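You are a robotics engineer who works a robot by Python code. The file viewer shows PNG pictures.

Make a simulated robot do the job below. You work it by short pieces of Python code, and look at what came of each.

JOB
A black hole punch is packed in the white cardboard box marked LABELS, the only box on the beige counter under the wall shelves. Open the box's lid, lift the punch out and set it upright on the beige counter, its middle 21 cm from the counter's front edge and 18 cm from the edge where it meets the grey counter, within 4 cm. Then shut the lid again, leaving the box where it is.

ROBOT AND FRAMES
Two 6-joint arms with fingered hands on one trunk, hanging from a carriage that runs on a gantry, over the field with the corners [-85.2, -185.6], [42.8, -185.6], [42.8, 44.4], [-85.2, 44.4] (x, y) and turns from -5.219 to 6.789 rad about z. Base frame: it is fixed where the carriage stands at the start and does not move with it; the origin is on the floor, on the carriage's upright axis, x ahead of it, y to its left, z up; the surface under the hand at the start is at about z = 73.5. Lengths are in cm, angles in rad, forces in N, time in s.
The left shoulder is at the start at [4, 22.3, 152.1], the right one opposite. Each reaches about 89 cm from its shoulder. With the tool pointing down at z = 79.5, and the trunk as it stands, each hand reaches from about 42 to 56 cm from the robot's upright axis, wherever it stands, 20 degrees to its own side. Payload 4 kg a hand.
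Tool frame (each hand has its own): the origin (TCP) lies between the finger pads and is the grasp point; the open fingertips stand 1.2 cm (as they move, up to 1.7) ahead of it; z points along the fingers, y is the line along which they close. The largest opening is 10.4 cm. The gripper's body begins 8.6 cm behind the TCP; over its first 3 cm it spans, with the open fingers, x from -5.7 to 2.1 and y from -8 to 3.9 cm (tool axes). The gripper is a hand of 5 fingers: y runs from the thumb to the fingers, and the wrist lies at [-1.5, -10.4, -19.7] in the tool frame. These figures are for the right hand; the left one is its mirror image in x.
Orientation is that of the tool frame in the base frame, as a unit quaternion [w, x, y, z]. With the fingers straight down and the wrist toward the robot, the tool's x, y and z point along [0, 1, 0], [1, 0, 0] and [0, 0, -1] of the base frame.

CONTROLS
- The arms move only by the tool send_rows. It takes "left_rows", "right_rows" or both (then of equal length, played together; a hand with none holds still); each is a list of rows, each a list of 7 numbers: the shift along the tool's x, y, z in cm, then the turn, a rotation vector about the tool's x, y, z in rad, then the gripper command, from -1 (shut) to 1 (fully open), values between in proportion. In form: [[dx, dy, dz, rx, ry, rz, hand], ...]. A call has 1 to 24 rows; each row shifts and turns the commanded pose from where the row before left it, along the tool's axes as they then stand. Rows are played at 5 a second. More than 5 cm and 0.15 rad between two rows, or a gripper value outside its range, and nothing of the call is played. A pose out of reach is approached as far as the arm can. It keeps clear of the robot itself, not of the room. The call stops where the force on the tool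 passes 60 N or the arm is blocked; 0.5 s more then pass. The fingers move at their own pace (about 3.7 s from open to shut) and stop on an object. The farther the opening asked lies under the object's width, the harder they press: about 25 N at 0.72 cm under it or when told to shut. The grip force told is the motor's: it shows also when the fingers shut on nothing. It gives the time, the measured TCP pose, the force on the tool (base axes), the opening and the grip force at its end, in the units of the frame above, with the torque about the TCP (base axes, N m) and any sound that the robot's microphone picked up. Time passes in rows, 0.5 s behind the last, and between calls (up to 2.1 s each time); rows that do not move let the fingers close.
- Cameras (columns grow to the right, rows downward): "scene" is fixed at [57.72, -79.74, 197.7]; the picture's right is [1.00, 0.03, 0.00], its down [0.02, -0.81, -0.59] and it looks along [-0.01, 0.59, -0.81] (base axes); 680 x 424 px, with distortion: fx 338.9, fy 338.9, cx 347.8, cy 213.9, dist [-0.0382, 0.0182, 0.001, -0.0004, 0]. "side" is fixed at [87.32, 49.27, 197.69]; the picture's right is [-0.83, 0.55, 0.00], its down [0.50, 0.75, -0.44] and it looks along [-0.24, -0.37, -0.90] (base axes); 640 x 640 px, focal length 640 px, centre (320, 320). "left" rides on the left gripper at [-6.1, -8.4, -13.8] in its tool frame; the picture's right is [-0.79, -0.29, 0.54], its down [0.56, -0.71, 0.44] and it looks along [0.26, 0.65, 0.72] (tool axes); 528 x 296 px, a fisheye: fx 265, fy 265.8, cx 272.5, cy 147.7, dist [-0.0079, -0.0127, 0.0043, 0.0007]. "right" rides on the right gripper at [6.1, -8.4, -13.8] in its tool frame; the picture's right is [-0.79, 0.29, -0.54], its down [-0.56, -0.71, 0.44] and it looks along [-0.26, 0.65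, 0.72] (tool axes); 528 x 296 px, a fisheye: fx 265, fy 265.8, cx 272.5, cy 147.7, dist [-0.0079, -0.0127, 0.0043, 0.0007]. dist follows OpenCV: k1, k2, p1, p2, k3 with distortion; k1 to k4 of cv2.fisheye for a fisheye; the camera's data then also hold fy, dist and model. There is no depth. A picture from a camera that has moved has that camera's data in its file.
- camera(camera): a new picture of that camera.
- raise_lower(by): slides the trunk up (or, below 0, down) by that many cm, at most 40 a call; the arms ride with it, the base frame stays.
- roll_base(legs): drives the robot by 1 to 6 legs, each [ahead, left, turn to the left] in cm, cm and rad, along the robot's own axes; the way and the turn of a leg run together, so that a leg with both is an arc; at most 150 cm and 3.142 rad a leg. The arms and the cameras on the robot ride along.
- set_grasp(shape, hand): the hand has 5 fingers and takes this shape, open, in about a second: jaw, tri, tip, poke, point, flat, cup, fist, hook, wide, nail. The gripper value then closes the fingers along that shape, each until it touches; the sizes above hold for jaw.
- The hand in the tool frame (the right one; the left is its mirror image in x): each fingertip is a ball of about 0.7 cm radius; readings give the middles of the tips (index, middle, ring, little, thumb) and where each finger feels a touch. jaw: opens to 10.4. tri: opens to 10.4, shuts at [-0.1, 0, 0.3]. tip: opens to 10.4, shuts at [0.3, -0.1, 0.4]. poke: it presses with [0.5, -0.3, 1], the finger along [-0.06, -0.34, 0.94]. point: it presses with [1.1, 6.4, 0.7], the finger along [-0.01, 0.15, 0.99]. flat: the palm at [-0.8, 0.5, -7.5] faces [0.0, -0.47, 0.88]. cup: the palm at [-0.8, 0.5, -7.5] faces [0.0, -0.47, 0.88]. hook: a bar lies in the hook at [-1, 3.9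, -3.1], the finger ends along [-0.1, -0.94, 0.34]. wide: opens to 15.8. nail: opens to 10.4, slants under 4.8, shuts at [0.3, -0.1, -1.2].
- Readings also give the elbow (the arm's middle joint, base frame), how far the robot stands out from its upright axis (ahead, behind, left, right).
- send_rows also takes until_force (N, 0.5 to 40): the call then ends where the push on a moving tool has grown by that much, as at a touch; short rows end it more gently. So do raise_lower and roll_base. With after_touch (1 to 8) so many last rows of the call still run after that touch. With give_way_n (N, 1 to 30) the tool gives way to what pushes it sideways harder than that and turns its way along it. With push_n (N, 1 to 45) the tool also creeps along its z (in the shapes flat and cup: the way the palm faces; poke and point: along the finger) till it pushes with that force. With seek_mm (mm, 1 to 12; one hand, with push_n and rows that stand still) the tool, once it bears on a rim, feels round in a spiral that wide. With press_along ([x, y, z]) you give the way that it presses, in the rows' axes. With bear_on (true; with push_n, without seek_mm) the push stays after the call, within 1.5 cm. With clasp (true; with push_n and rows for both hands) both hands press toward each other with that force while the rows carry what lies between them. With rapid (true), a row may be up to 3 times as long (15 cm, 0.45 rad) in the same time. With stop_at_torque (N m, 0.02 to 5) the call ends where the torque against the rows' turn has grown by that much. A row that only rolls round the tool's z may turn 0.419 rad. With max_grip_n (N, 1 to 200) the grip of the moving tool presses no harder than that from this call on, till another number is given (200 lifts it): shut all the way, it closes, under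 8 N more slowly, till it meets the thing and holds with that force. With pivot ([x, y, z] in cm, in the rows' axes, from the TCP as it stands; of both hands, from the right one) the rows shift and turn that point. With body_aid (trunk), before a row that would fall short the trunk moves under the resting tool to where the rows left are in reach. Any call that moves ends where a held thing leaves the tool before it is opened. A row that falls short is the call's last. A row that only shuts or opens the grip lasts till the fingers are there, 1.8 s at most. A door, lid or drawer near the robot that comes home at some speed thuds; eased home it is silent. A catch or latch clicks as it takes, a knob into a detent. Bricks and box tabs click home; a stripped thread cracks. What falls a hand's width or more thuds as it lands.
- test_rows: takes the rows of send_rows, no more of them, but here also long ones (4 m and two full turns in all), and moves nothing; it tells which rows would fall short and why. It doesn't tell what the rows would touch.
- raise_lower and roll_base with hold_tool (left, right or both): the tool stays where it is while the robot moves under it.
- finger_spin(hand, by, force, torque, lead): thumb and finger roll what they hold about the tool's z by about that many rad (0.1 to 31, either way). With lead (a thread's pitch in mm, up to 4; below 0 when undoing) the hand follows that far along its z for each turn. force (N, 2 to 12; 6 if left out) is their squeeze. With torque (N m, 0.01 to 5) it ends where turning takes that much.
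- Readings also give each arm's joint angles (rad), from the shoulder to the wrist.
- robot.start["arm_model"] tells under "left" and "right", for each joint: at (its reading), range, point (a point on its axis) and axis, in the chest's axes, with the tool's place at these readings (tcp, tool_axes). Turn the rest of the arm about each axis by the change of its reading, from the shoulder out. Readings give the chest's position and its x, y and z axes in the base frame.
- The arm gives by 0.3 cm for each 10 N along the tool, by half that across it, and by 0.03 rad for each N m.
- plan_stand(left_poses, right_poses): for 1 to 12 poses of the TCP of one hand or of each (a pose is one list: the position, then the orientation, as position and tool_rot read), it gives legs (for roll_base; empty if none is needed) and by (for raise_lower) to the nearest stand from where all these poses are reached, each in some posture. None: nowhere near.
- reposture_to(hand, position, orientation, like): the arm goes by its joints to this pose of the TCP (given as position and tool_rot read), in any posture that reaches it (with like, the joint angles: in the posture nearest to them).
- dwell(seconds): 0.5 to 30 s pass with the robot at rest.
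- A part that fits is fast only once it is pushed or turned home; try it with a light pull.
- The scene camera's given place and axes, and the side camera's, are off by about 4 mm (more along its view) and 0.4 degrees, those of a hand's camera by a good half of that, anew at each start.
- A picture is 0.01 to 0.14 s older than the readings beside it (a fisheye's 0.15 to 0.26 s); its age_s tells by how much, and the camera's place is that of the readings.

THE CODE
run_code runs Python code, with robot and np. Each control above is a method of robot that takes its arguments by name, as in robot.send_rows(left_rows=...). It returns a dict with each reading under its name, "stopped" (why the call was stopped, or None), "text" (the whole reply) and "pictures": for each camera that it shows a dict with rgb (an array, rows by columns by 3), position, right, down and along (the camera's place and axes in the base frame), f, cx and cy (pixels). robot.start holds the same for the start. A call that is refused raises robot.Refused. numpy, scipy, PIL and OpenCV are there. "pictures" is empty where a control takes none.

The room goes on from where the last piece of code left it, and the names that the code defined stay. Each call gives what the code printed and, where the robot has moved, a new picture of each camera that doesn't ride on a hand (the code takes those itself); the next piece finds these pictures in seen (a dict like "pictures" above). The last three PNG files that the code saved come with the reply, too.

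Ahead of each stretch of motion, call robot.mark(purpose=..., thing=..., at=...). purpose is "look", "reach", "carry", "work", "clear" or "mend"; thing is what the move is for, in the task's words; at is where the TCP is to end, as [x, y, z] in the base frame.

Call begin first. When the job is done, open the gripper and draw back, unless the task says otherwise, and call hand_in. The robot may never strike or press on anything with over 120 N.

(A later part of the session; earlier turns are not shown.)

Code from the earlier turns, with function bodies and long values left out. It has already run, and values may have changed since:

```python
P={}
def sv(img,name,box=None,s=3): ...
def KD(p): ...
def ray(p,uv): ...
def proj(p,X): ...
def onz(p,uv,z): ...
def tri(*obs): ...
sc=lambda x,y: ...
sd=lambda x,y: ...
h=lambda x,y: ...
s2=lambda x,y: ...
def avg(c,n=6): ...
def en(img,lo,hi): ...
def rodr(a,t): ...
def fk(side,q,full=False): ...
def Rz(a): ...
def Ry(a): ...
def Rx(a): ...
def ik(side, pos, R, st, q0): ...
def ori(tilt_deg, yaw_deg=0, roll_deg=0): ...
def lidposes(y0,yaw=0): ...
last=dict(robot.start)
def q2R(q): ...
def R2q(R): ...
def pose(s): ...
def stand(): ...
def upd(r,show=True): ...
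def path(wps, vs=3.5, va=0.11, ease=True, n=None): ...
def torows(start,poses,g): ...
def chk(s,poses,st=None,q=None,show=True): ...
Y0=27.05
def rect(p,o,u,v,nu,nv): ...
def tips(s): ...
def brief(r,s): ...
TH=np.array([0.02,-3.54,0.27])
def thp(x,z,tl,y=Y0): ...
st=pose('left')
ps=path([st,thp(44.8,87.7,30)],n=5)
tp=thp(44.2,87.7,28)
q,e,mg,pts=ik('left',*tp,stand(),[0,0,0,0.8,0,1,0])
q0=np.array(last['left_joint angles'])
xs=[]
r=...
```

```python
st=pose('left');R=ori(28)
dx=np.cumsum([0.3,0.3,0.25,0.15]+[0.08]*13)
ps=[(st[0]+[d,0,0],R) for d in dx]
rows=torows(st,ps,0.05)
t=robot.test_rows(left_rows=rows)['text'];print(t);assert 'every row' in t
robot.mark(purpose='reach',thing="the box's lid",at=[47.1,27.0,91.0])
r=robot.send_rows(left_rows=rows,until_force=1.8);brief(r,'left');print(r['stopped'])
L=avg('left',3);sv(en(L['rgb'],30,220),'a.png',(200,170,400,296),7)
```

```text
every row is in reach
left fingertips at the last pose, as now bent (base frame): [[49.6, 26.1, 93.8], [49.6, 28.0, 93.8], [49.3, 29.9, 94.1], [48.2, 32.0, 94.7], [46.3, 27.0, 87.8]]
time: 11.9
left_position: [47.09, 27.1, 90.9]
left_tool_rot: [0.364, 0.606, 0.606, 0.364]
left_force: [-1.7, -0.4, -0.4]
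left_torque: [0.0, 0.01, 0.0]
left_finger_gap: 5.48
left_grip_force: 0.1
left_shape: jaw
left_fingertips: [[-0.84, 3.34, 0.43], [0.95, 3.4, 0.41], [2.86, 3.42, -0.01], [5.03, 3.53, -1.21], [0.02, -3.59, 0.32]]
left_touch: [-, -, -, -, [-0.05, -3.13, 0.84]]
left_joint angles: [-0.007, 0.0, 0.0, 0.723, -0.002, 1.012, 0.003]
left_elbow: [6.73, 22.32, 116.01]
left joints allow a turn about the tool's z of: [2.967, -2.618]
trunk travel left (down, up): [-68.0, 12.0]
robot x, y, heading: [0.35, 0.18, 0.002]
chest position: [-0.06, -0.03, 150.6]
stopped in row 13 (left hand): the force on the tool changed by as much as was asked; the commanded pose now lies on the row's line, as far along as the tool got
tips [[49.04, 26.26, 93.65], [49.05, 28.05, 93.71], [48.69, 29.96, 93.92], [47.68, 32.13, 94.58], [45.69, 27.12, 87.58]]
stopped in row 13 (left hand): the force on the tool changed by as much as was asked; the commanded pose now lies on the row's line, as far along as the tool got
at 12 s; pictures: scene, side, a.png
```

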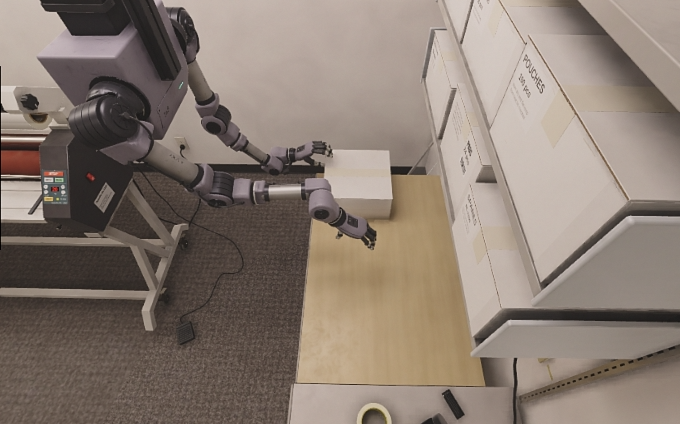

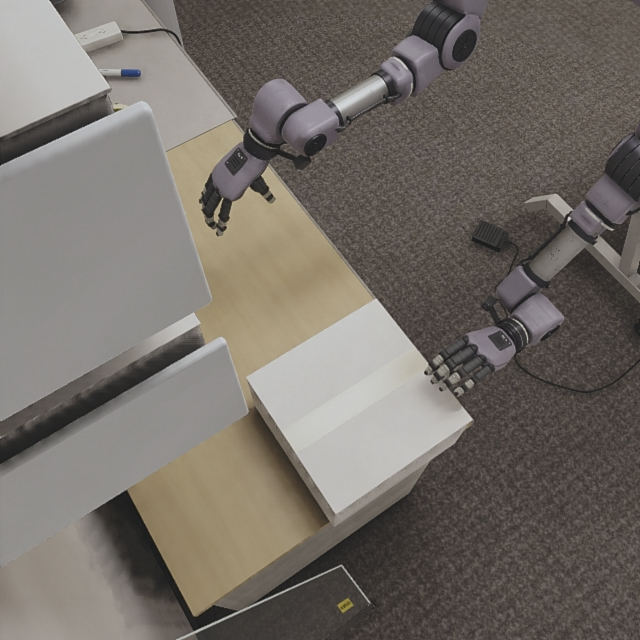

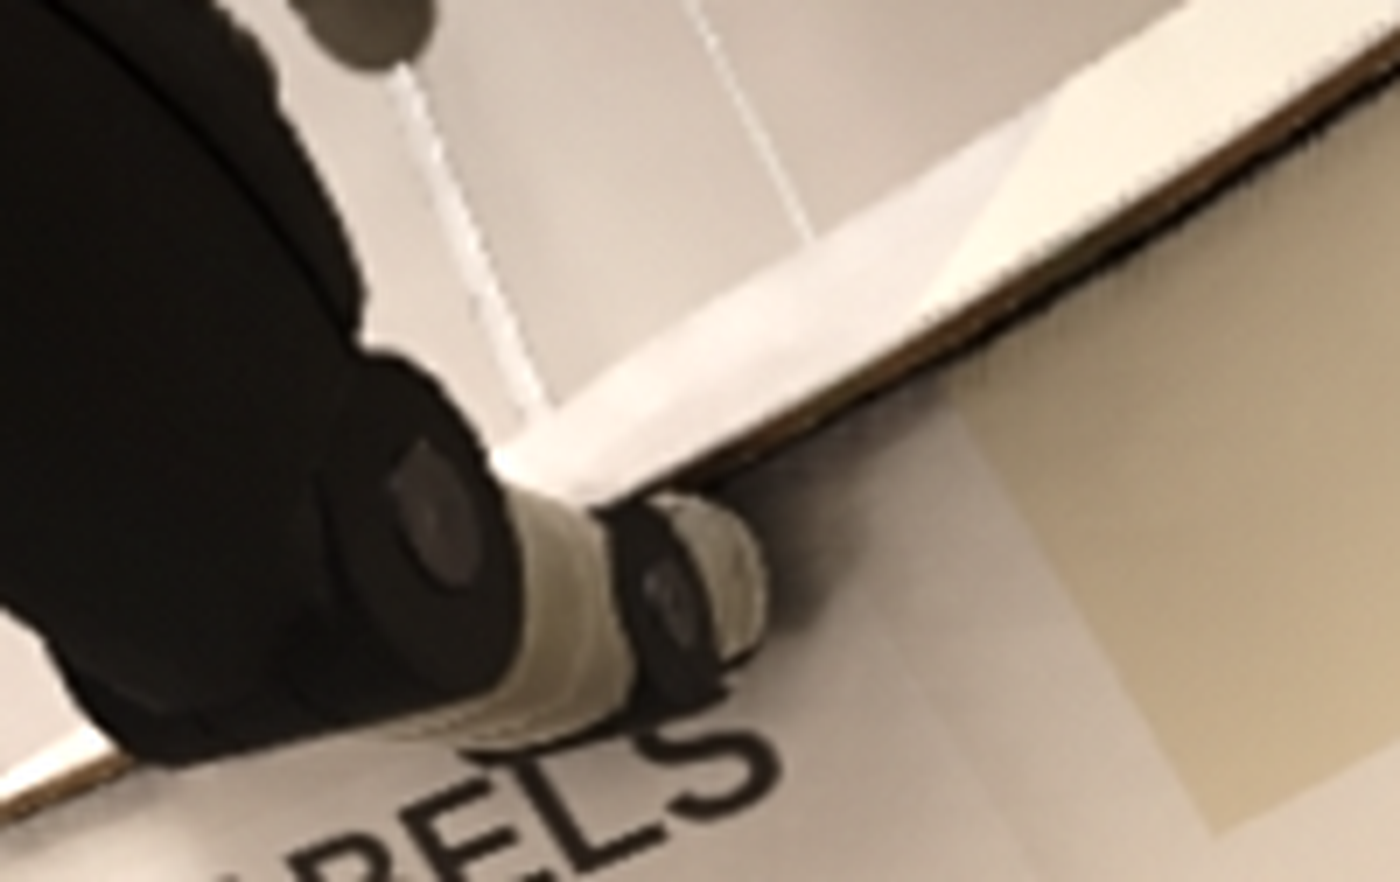

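```python
HX,HZ=75.3,88.3
def arc(phi,r,tl,y=Y0):
    f=np.radians(phi);return thp(HX-r*np.cos(f),HZ+r*np.sin(f),tl,y)
st=pose('left');print(st[0]+st[1]@TH)
ps=[arc(f,r_,28,27.1) for f,r_ in [(-0.9,29.63),(-0.3,29.63),(0.4,29.6),(1.2,29.55),(2.2,29.48),(3.4,29.42),(4.8,29.37),(6.4,29.32),(8,29.27),(9.3,29.23),(10,29.2)]]
rows=torows(st,ps,0.05)
robot.mark(purpose='work',thing="the box's lid",at=list(map(float,ps[-1][0])))
r=robot.send_rows(left_rows=rows,until_force=8);brief(r,'left');print(r['stopped'])
L=avg('left',3);sv(L['rgb'],'a.png',None,2.8);sv(en(L['rgb'],30,220),'b.png',(200,170,400,296),7)
```

```text
[45.67 27.12 87.65]
time: 15.1
left_position: [47.95, 27.07, 96.71]
left_tool_rot: [0.365, 0.607, 0.605, 0.364]
left_force: [0.4, 0.6, 0.1]
left_torque: [0.0, 0.01, -0.03]
left_finger_gap: 5.58
left_grip_force: 0.0
left_shape: jaw
left_fingertips: [[-0.84, 3.34, 0.43], [0.95, 3.4, 0.41], [2.86, 3.42, -0.01], [5.03, 3.53, -1.21], [-0.11, -3.63, 0.38]]
left_touch: [-, -, -, -, [-0.14, -2.84, 0.09]]
left_joint angles: [-0.157, 0.0, 0.0, 1.143, -0.003, 0.744, 0.003]
left_elbow: [1.5, 22.27, 116.36]
left joints allow a turn about the tool's z of: [2.967, -2.443]
trunk travel left (down, up): [-68.0, 12.0]
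robot x, y, heading: [0.35, 0.18, 0.002]
chest position: [-0.05, -0.03, 150.6]
tips [[49.89, 26.22, 99.46], [49.91, 28.01, 99.52], [49.55, 29.92, 99.74], [48.55, 32.1, 100.4], [46.58, 26.97, 93.33]]
None
at 15 s; pictures: scene, side, a.png, b.png
```

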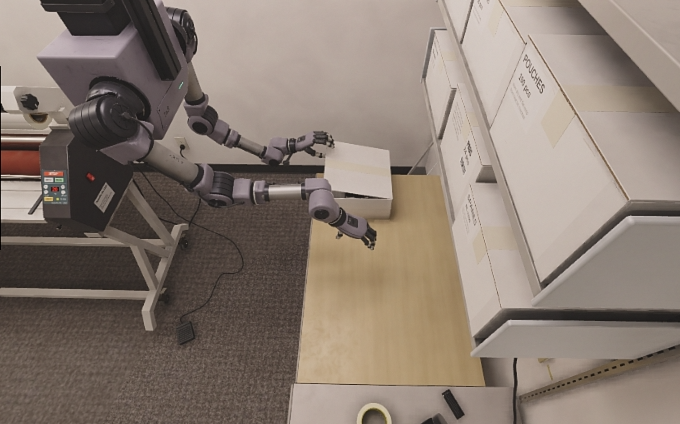

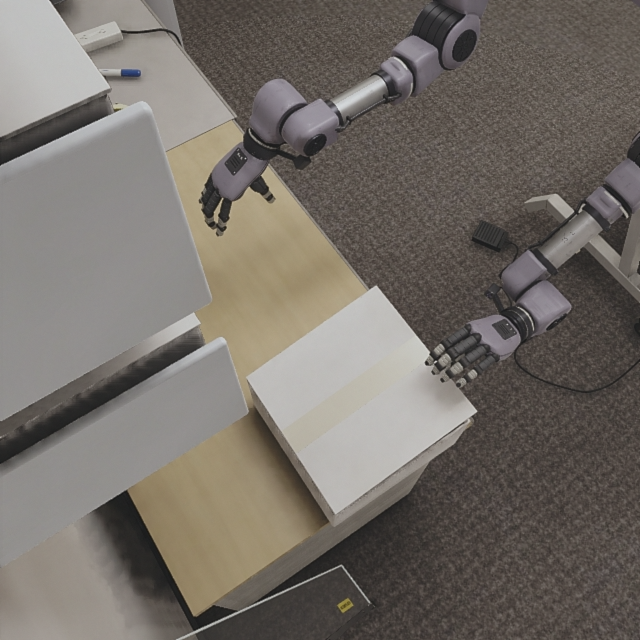

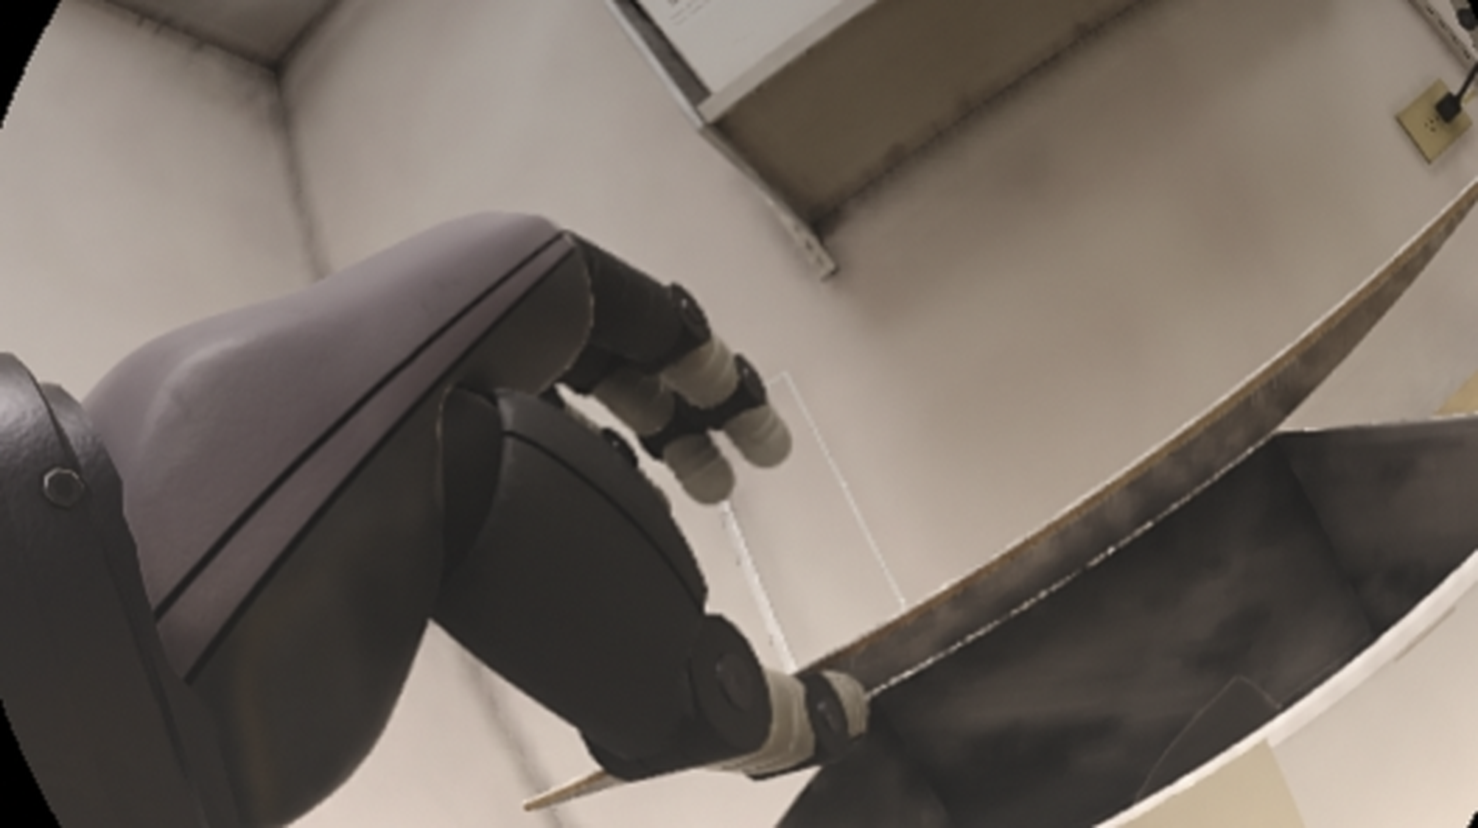

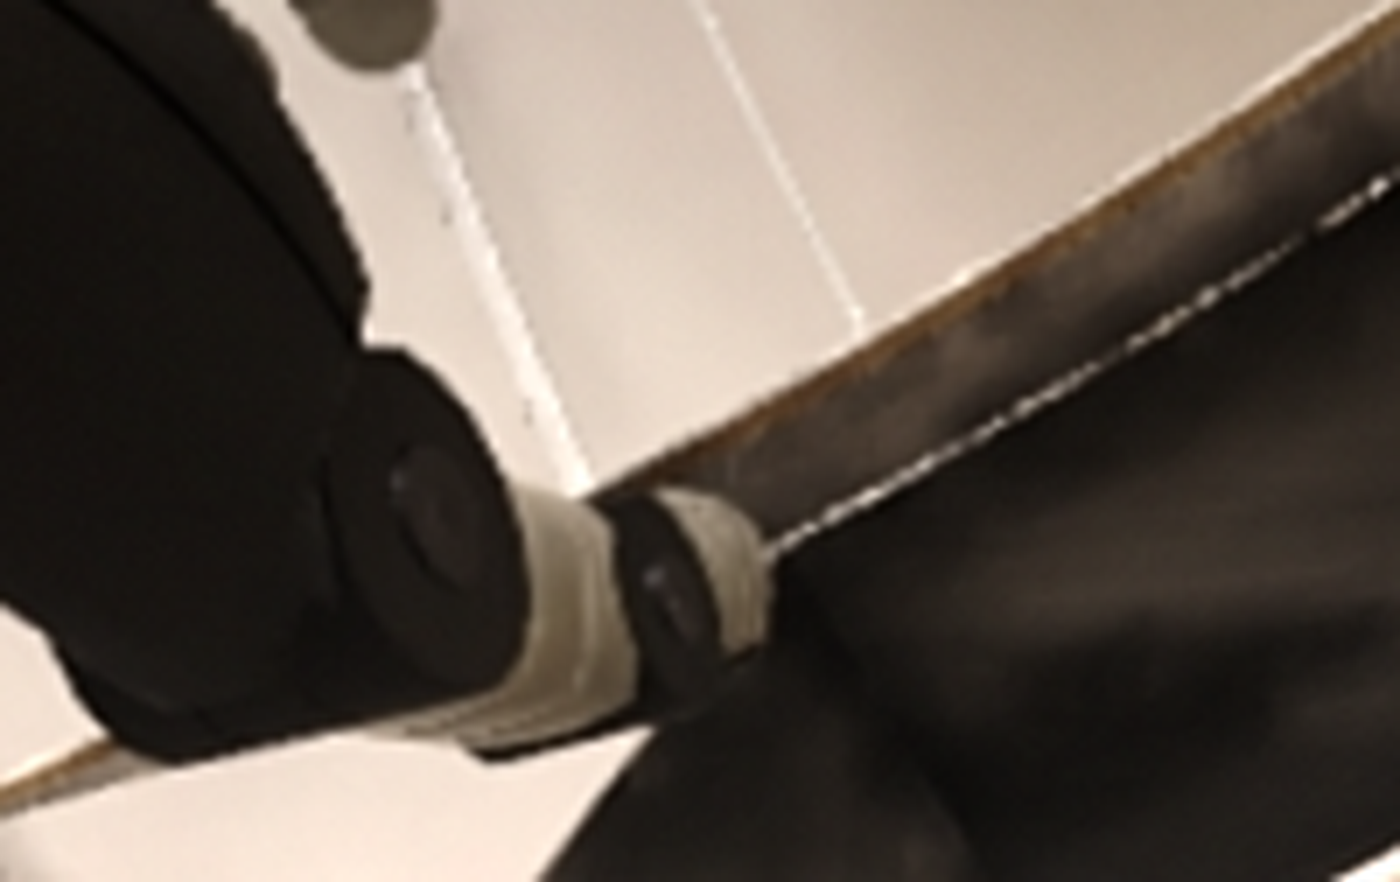

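```python
def thg(g): gap=(g+1)*5.19;return np.array([0,-0.8-gap*0.504,0.28])
def arcg(phi,r,tl,g,y=Y0):
    f=np.radians(phi);R=ori(tl);return (np.array([HX-r*np.cos(f),y,HZ+r*np.sin(f)])-R@thg(g),R)
w=np.ones(20);w[0]=w[-1]=0.35;w[1]=w[-2]=0.7
ph=10+83*np.cumsum(w)/w.sum()
rr=np.interp(ph,[10,30,50,75,93],[29.2,28.3,27.2,26.3,26.2])
tl=np.interp(ph,[10,30,93],[28,33,70])
gs=np.interp(ph,[10,45,85],[0.05,0.05,-0.5])
ps=[arcg(*a) for a in zip(ph,rr,tl,gs)]
print(chk('left',ps))
st=pose('left');rows=torows(st,ps,gs)
t=robot.test_rows(left_rows=rows)['text'];print(t);assert 'every row' in t
robot.mark(purpose='work',thing="the box's lid",at=list(map(float,ps[-1][0])))
r=robot.send_rows(left_rows=rows);brief(r,'left');print(r['stopped'])
L=avg('left',3);sv(L['rgb'],'a.png',None,2.8)
D_=avg('side',4);sv(D_['rgb'],'b.png',(200,280,490,570),4.5)
S=avg('scene',4);sv(S['rgb'],'c.png',(300,50,460,230),7)
```

```text
[48.21 27.05 97.41] [-0.17  0.    0.    1.2   0.    0.69  0.  ] 0.0 0.4 elb [  1.02  22.29 116.18] wr [25.88 28.55 97.61]
[48.77 27.05 98.94] [-0.19  0.    0.    1.29  0.    0.61  0.  ] 0.0 0.4 elb [  0.35  22.29 116.25] wr [26.45 28.55 99.45]
[ 49.71  27.05 101.06] [-0.21  0.    0.    1.4   0.    0.5   0.  ] 0.0 0.4 elb [ -0.15  22.29 116.3 ] wr [ 27.4   28.55 102.01]
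[ 50.81  27.05 103.08] [-0.21  0.    0.    1.48  0.    0.39  0.  ] 0.0 0.4 elb [ -0.17  22.29 116.31] wr [ 28.53  28.55 104.48]
[ 52.07  27.05 105.  ] [-0.2   0.    0.    1.56  0.    0.29  0.  ] 0.0 0.4 elb [  0.24  22.29 116.26] wr [ 29.82  28.55 106.85]
[ 53.55  27.05 106.75] [-0.17  0.    0.    1.62  0.    0.16  0.  ] 0.0 0.4 elb [  1.09  22.29 116.18] wr [ 31.39  28.55 109.45]
[ 55.2   27.05 108.34] [-0.13  0.    0.    1.67 -0.    0.02  0.  ] 0.0 0.4 elb [  2.41  22.29 116.09] wr [ 33.19  28.55 112.08]
[ 56.96  27.05 109.79] [-0.08  0.    0.    1.7  -0.   -0.11  0.  ] 0.01 0.4 elb [  4.14  22.28 116.06] wr [ 35.14  28.54 114.56]
[ 58.77  27.05 111.03] [-0.02  0.    0.    1.71  0.   -0.22  0.  ] 0.0 0.4 elb [  6.17  22.29 116.13] wr [ 37.2   28.55 116.81]
[ 60.57  27.05 112.06] [ 0.04  0.    0.    1.71  0.   -0.33  0.  ] 0.0 0.4 elb [  8.37  22.29 116.34] wr [ 39.31  28.55 118.86]
[ 62.41  27.05 112.99] [ 0.11  0.    0.    1.69  0.   -0.43  0.  ] 0.0 0.4 elb [ 10.71  22.29 116.73] wr [ 41.49  28.55 120.78]
[ 64.31  27.05 113.77] [ 0.18  0.    0.    1.65  0.   -0.51 -0.  ] 0.0 0.4 elb [ 13.17  22.29 117.31] wr [ 43.77  28.55 122.54]
[ 66.25  27.05 114.4 ] [ 0.26  0.    0.    1.6   0.   -0.58 -0.  ] 0.0 0.4 elb [ 15.69  22.29 118.12] wr [ 46.15  28.55 124.12]
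[ 68.23  27.05 114.86] [ 0.34  0.    0.    1.54  0.   -0.64 -0.  ] 0.0 0.4 elb [ 18.23  22.29 119.15] wr [ 48.61  28.55 125.52]
[ 70.23  27.05 115.17] [ 0.42  0.    0.    1.45  0.   -0.69 -0.  ] 0.0 0.4 elb [ 20.74  22.29 120.41] wr [ 51.12  28.55 126.73]
[ 72.21  27.05 115.44] [ 0.5   0.    0.    1.36  0.   -0.72 -0.  ] 0.0 0.4 elb [ 23.21  22.29 121.93] wr [ 53.67  28.55 127.89]
[ 74.2   27.05 115.57] [ 0.59  0.    0.    1.24  0.   -0.74 -0.  ] 0.0 0.4 elb [ 25.66  22.29 123.73] wr [ 56.27  28.55 128.87]
[ 76.3   27.05 115.59] [ 0.69  0.    0.    1.1   0.   -0.74 -0.  ] 0.0 0.4 elb [ 28.2   22.28 126.  ] wr [ 59.02  28.55 129.72]
[ 77.81  27.05 115.52] [ 0.77  0.    0.    0.97  0.   -0.73 -0.  ] 0.0 0.4 elb [ 30.04  22.28 127.96] wr [ 60.99  28.55 130.21]
[ 78.56  27.05 115.45] [ 0.81  0.    0.    0.9   0.   -0.72 -0.  ] 0.0 0.4 elb [ 30.98  22.28 129.09] wr [ 61.99  28.55 130.41]
(array([ 0.81,  0.  ,  0.  ,  0.9 ,  0.  , -0.72, -0.  ]), np.float64(0.4017249969827701), np.float64(0.005659744758395988), np.float64(0.14505140396120986))
every row is in reach
left fingertips at the last pose, as now bent (base frame): [[81.9, 26.2, 116.2], [81.9, 28.1, 116.2], [81.9, 30.0, 116.6], [81.5, 32.1, 117.8], [75.4, 27.0, 113.8]]
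time: 19.6
left_position: [78.42, 27.02, 115.38]
left_tool_rot: [0.125, 0.694, 0.698, 0.123]
left_force: [-3.1, 0.7, -0.4]
left_torque: [0.01, 0.01, 0.01]
left_finger_gap: 2.7
left_grip_force: 0.1
left_shape: jaw
left_fingertips: [[-0.73, 2.0, 0.53], [0.99, 1.97, 0.31], [2.8, 2.16, -0.02], [4.82, 2.22, -1.23], [-0.04, -2.28, 0.27]]
left_touch: [-, -, -, -, [0.0, -1.62, 0.61]]
left_joint angles: [0.801, 0.0, 0.0, 0.911, -0.003, -0.714, 0.007]
left_elbow: [31.02, 22.35, 128.95]
left joints allow a turn about the tool's z of: [0.873, -1.047]
trunk travel left (down, up): [-68.0, 12.0]
robot x, y, heading: [0.35, 0.18, 0.002]
chest position: [-0.07, -0.04, 150.59]
tips [[80.48, 26.3, 115.58], [80.37, 28.02, 115.77], [80.43, 29.83, 116.13], [80.05, 31.86, 117.28], [76.37, 26.97, 114.34]]
None
at 20 s; pictures: scene, side, a.png, b.png, c.png
```

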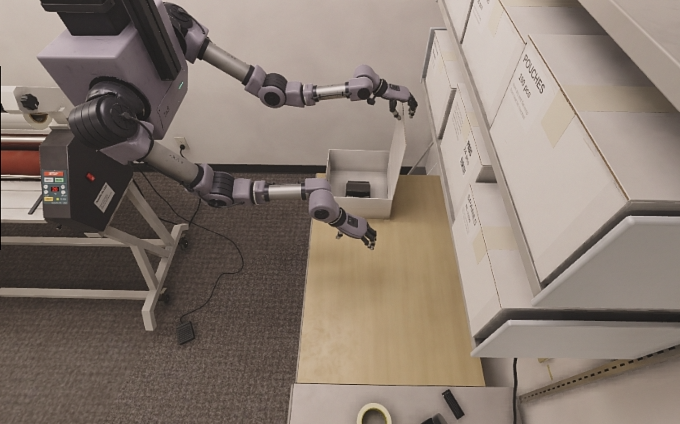

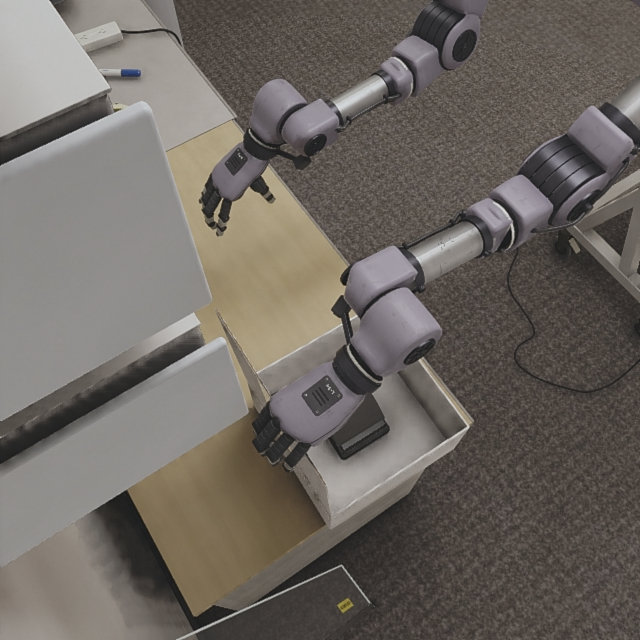

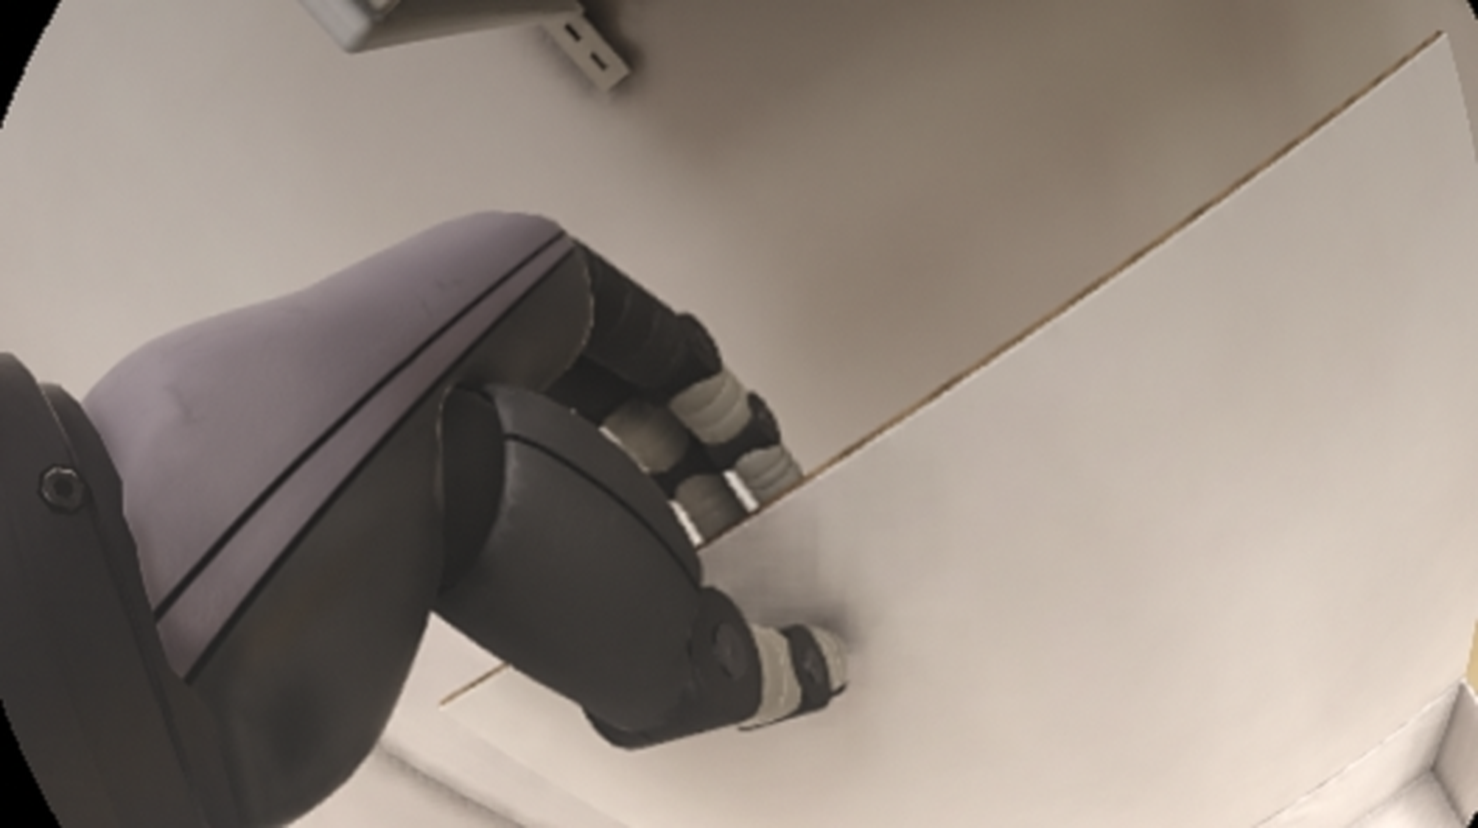

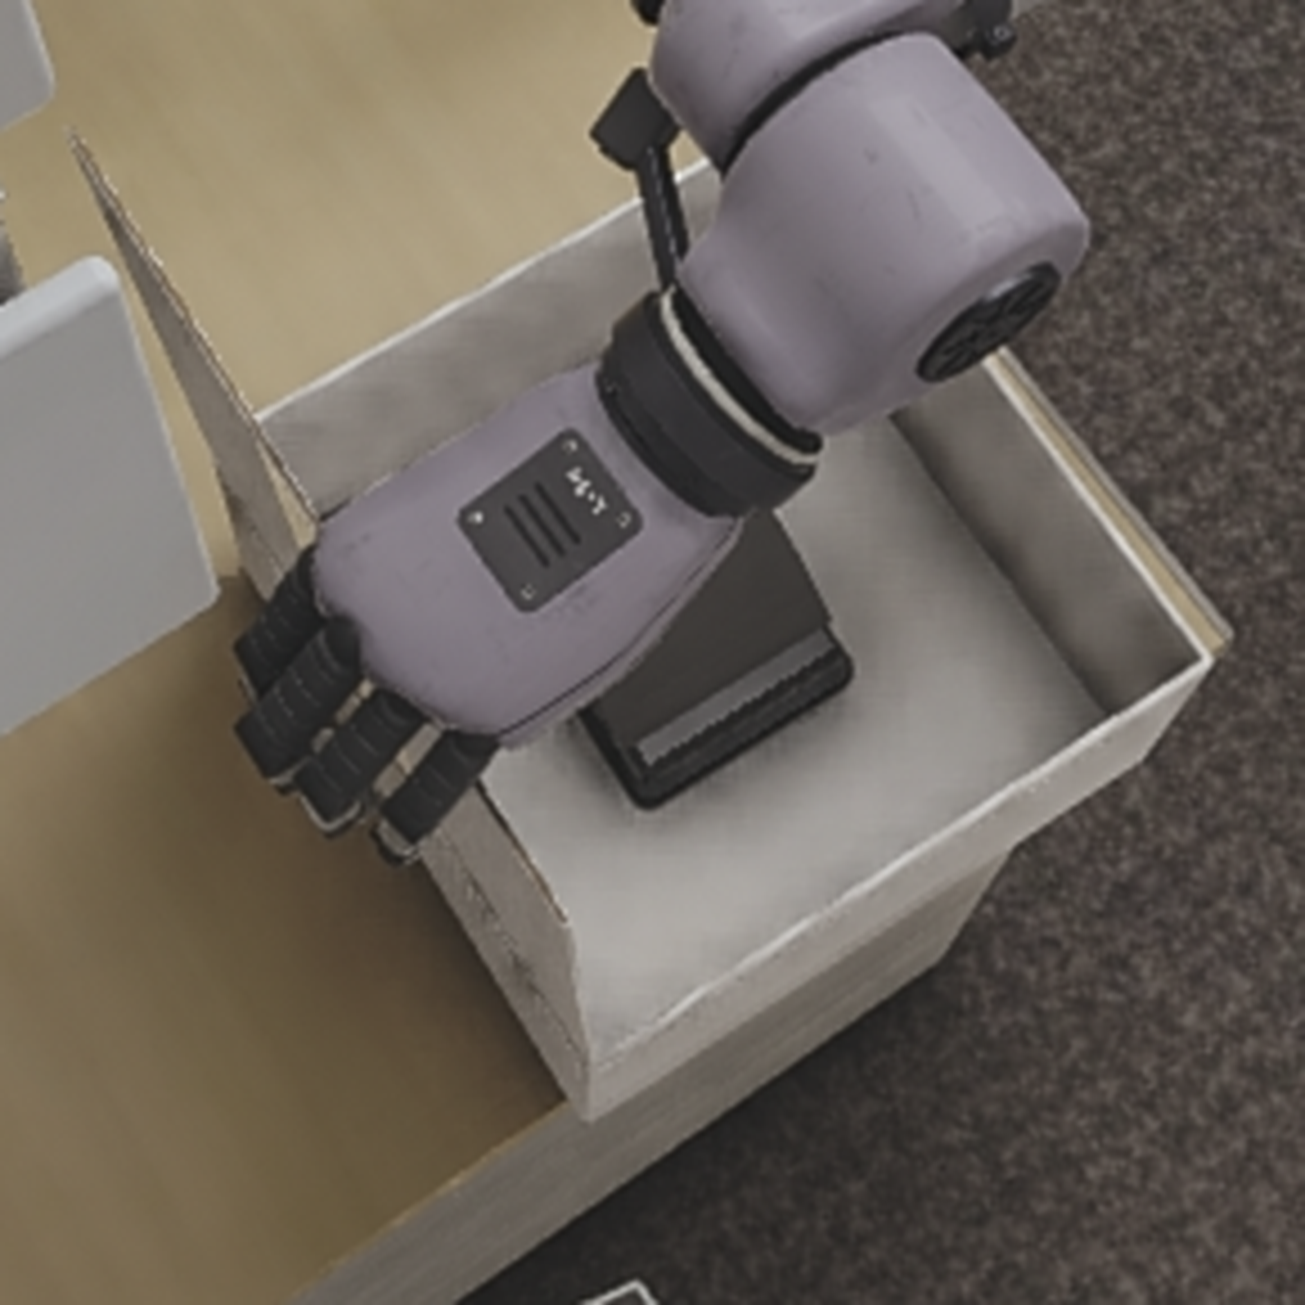

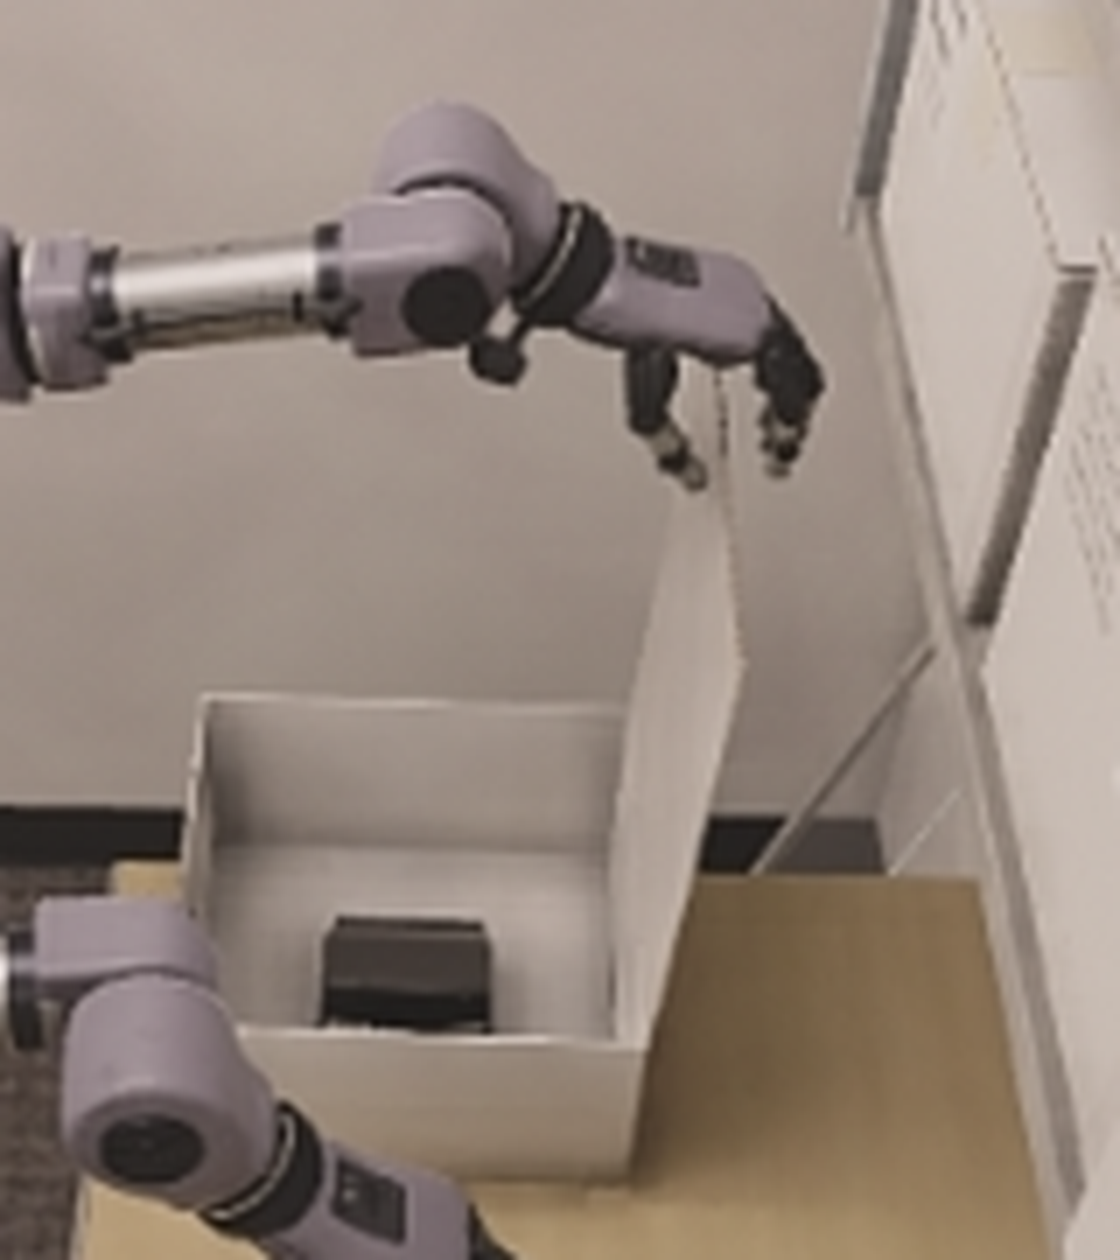

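```python
r=robot.camera(camera='side');print(r['text'][:600])
b=lambda x,y:(200+x/4.5-.5,280+y/4.5-.5)
c=lambda x,y:(300+x/7-.5,50+y/7-.5)
print('FL top',onz(D_,b(1213,660),88.1),'FL bottom',onz(D_,b(1143,762),73.5),'BL bottom',onz(D_,b(587,1120),73.5))
print('lid corners',tri((D_,b(71,130)),(L,(1443/2.8-.5,33/2.8-.5))),tri((D_,b(569,922)),(L,(441/2.8-.5,704/2.8-.5))))
A=P['side']['rgb'];B=D_['rgb']
ov=np.dstack([A.mean(2),B.mean(2),B.mean(2)])
sv(ov,'a.png',(230,280,490,540),5)
A=P['scene']['rgb'];B=S['rgb']
ov=np.dstack([A.mean(2),B.mean(2),B.mean(2)])
sv(ov,'b.png',(315,140,405,225),13)
Rr=avg('right',3);sv(Rr['rgb'],'c.png',(0,0,264,230),5)
```

```text
taken
FL top [47.34 36.51 88.1 ] FL bottom [47.49 36.69 73.5 ] BL bottom [76.13 35.73 73.5 ]
lid corners (array([ 76.89,   6.84, 117.48]), [0.1, 0.1]) (array([ 77.41,  36.12, 117.79]), [0.27, 0.27])
at 20 s; pictures: a.png, b.png, c.png
```

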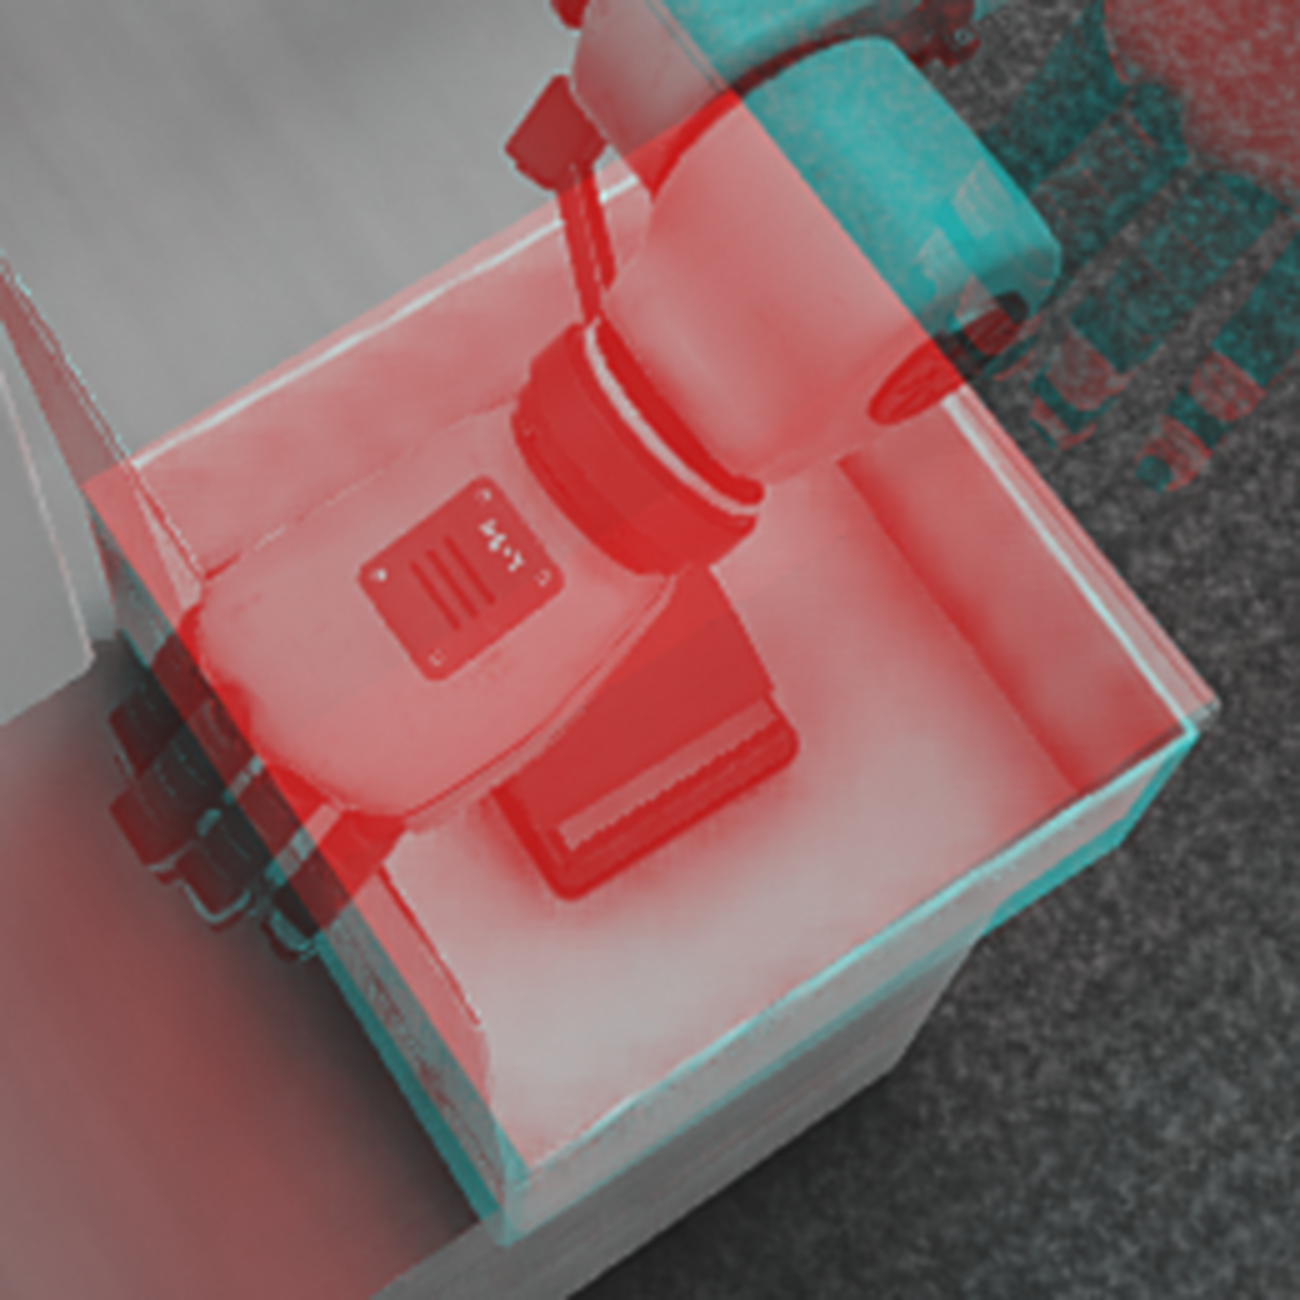

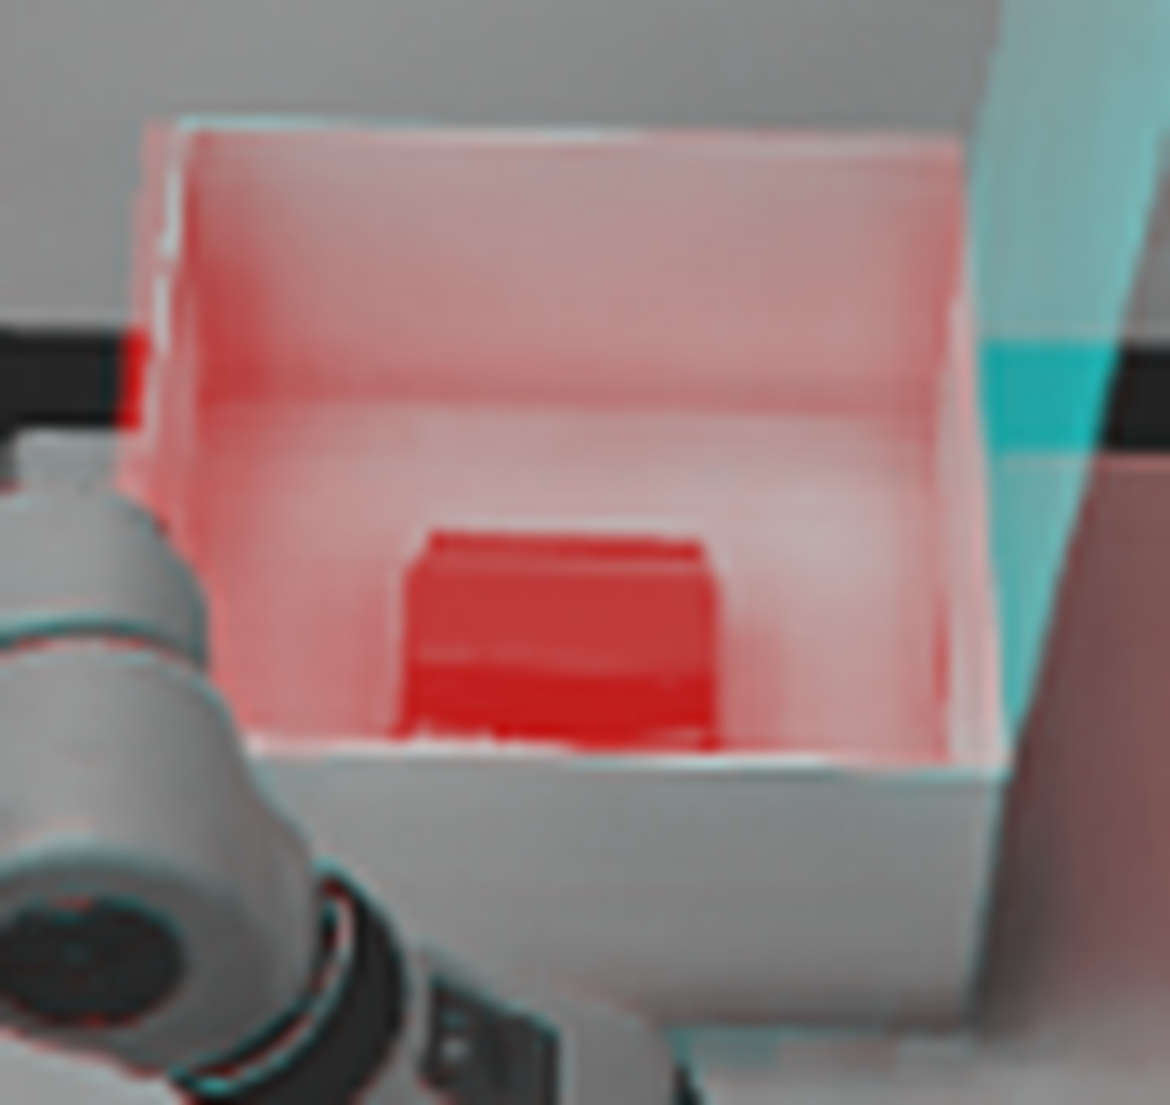

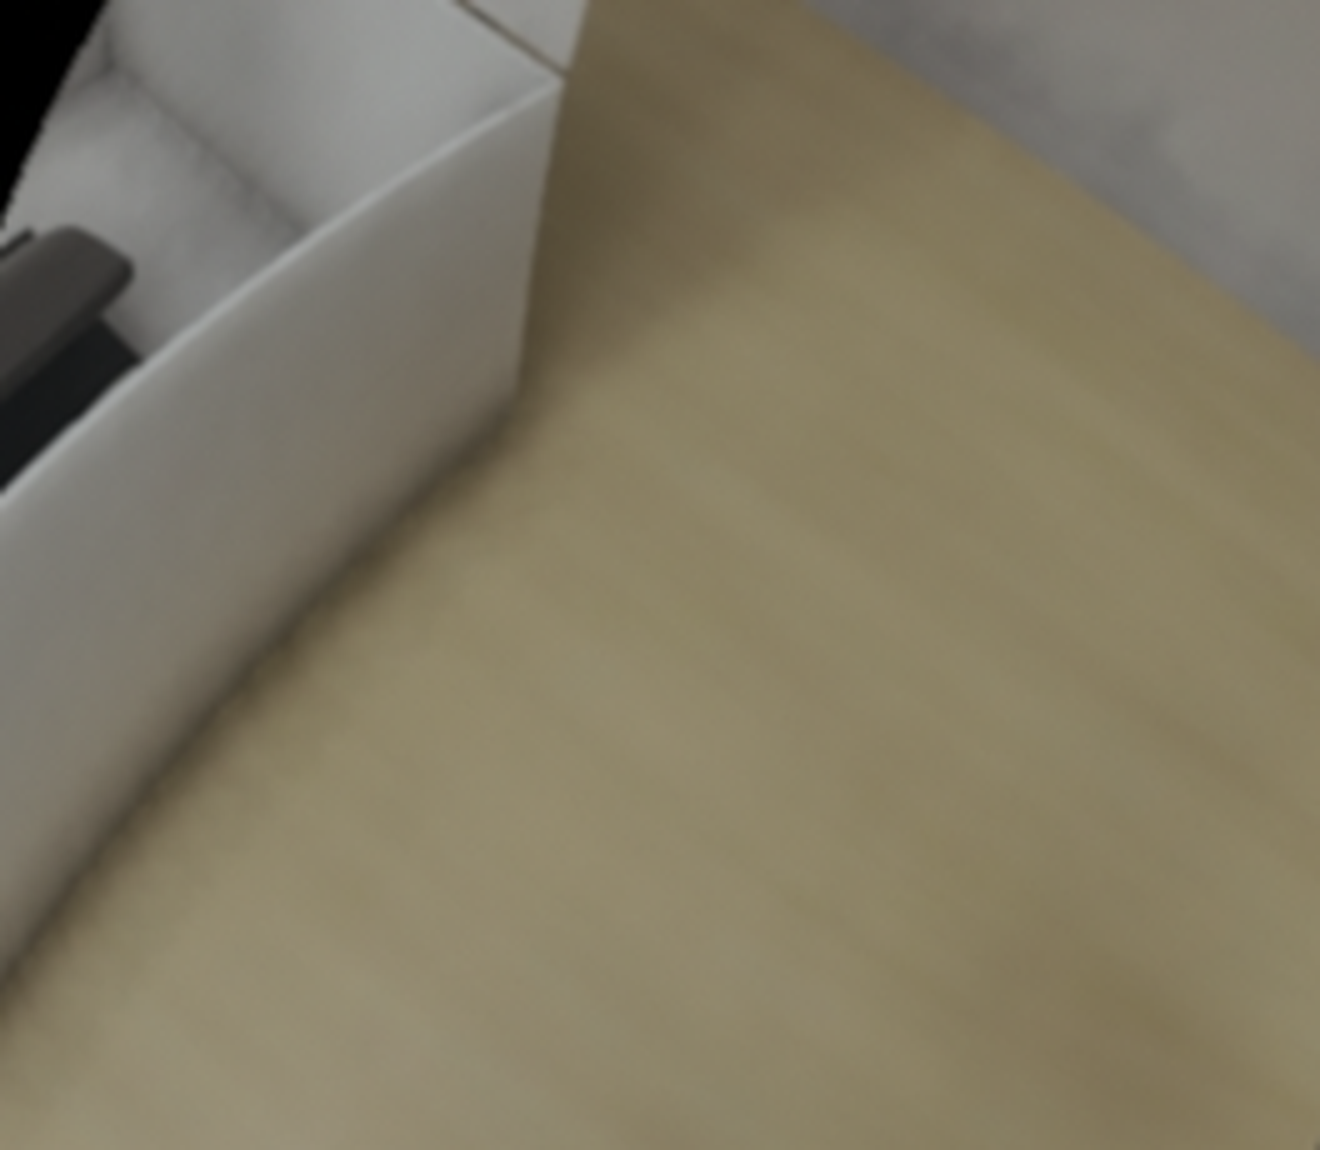

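```python
def onplane(p,uv,ax,val):
    o,d=ray(p,uv);return o+d*(val-o[ax])/d[ax]
print('floor',onplane(D_,b(1105,715),0,47.6),onplane(D_,b(890,418),0,47.1),onplane(S,c(215,848),1,36.3),onplane(S,c(205,694),1,36.5),onplane(Rr,(112/5-.5,62/5-.5),1,35.5))
st=pose('left')
robot.mark(purpose='clear',thing="the box's lid",at=list(map(float,st[0]+[-0.6,0,1.2])))
ps=[(st[0]+np.array([-0.6,0,1.2])*u,ori(70)) for u in [0,0.05,0.3,0.6,0.85,1]]
r=robot.send_rows(left_rows=torows(st,ps,[-0.4,-0.3,-0.2,-0.1,0,0.05]));brief(r,'left')
L=avg('left',3);sv(L['rgb'],'a.png',None,2.8)
D_=avg('side',4);sv(en(D_['rgb'],10,170),'b.png',(310,380,410,470),12)
S=avg('scene',4);sv(S['rgb'],'c.png',(300,50,460,230),7)
```

```text
floor [47.6  34.14 73.59] [47.1  17.63 73.46] [46.02 36.3  74.23] [45.95 36.5  88.78] [74.87 35.5  75.3 ]
time: 21.5
left_position: [78.02, 27.09, 116.69]
left_tool_rot: [0.118, 0.696, 0.698, 0.124]
left_force: [0.6, 0.0, 0.5]
left_torque: [-0.06, -0.03, -0.01]
left_finger_gap: 5.32
left_grip_force: 0.1
left_shape: jaw
left_fingertips: [[-0.88, 3.41, 0.36], [1.08, 3.44, 0.39], [2.85, 3.53, -0.02], [5.0, 3.43, -1.2], [0.02, -3.6, 0.32]]
left_joint angles: [0.791, -0.003, 0.0, 0.976, -0.014, -0.777, 0.007]
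left_elbow: [30.8, 21.93, 128.68]
left joints allow a turn about the tool's z of: [0.873, -1.222]
trunk travel left (down, up): [-68.0, 12.0]
robot x, y, heading: [0.35, 0.18, 0.002]
chest position: [-0.05, -0.03, 150.6]
tips [[81.36, 26.22, 117.49], [81.39, 28.18, 117.49], [81.32, 29.94, 117.92], [80.82, 32.08, 119.02], [74.74, 27.11, 115.18]]
at 22 s; pictures: scene, side, a.png, b.png, c.png
```

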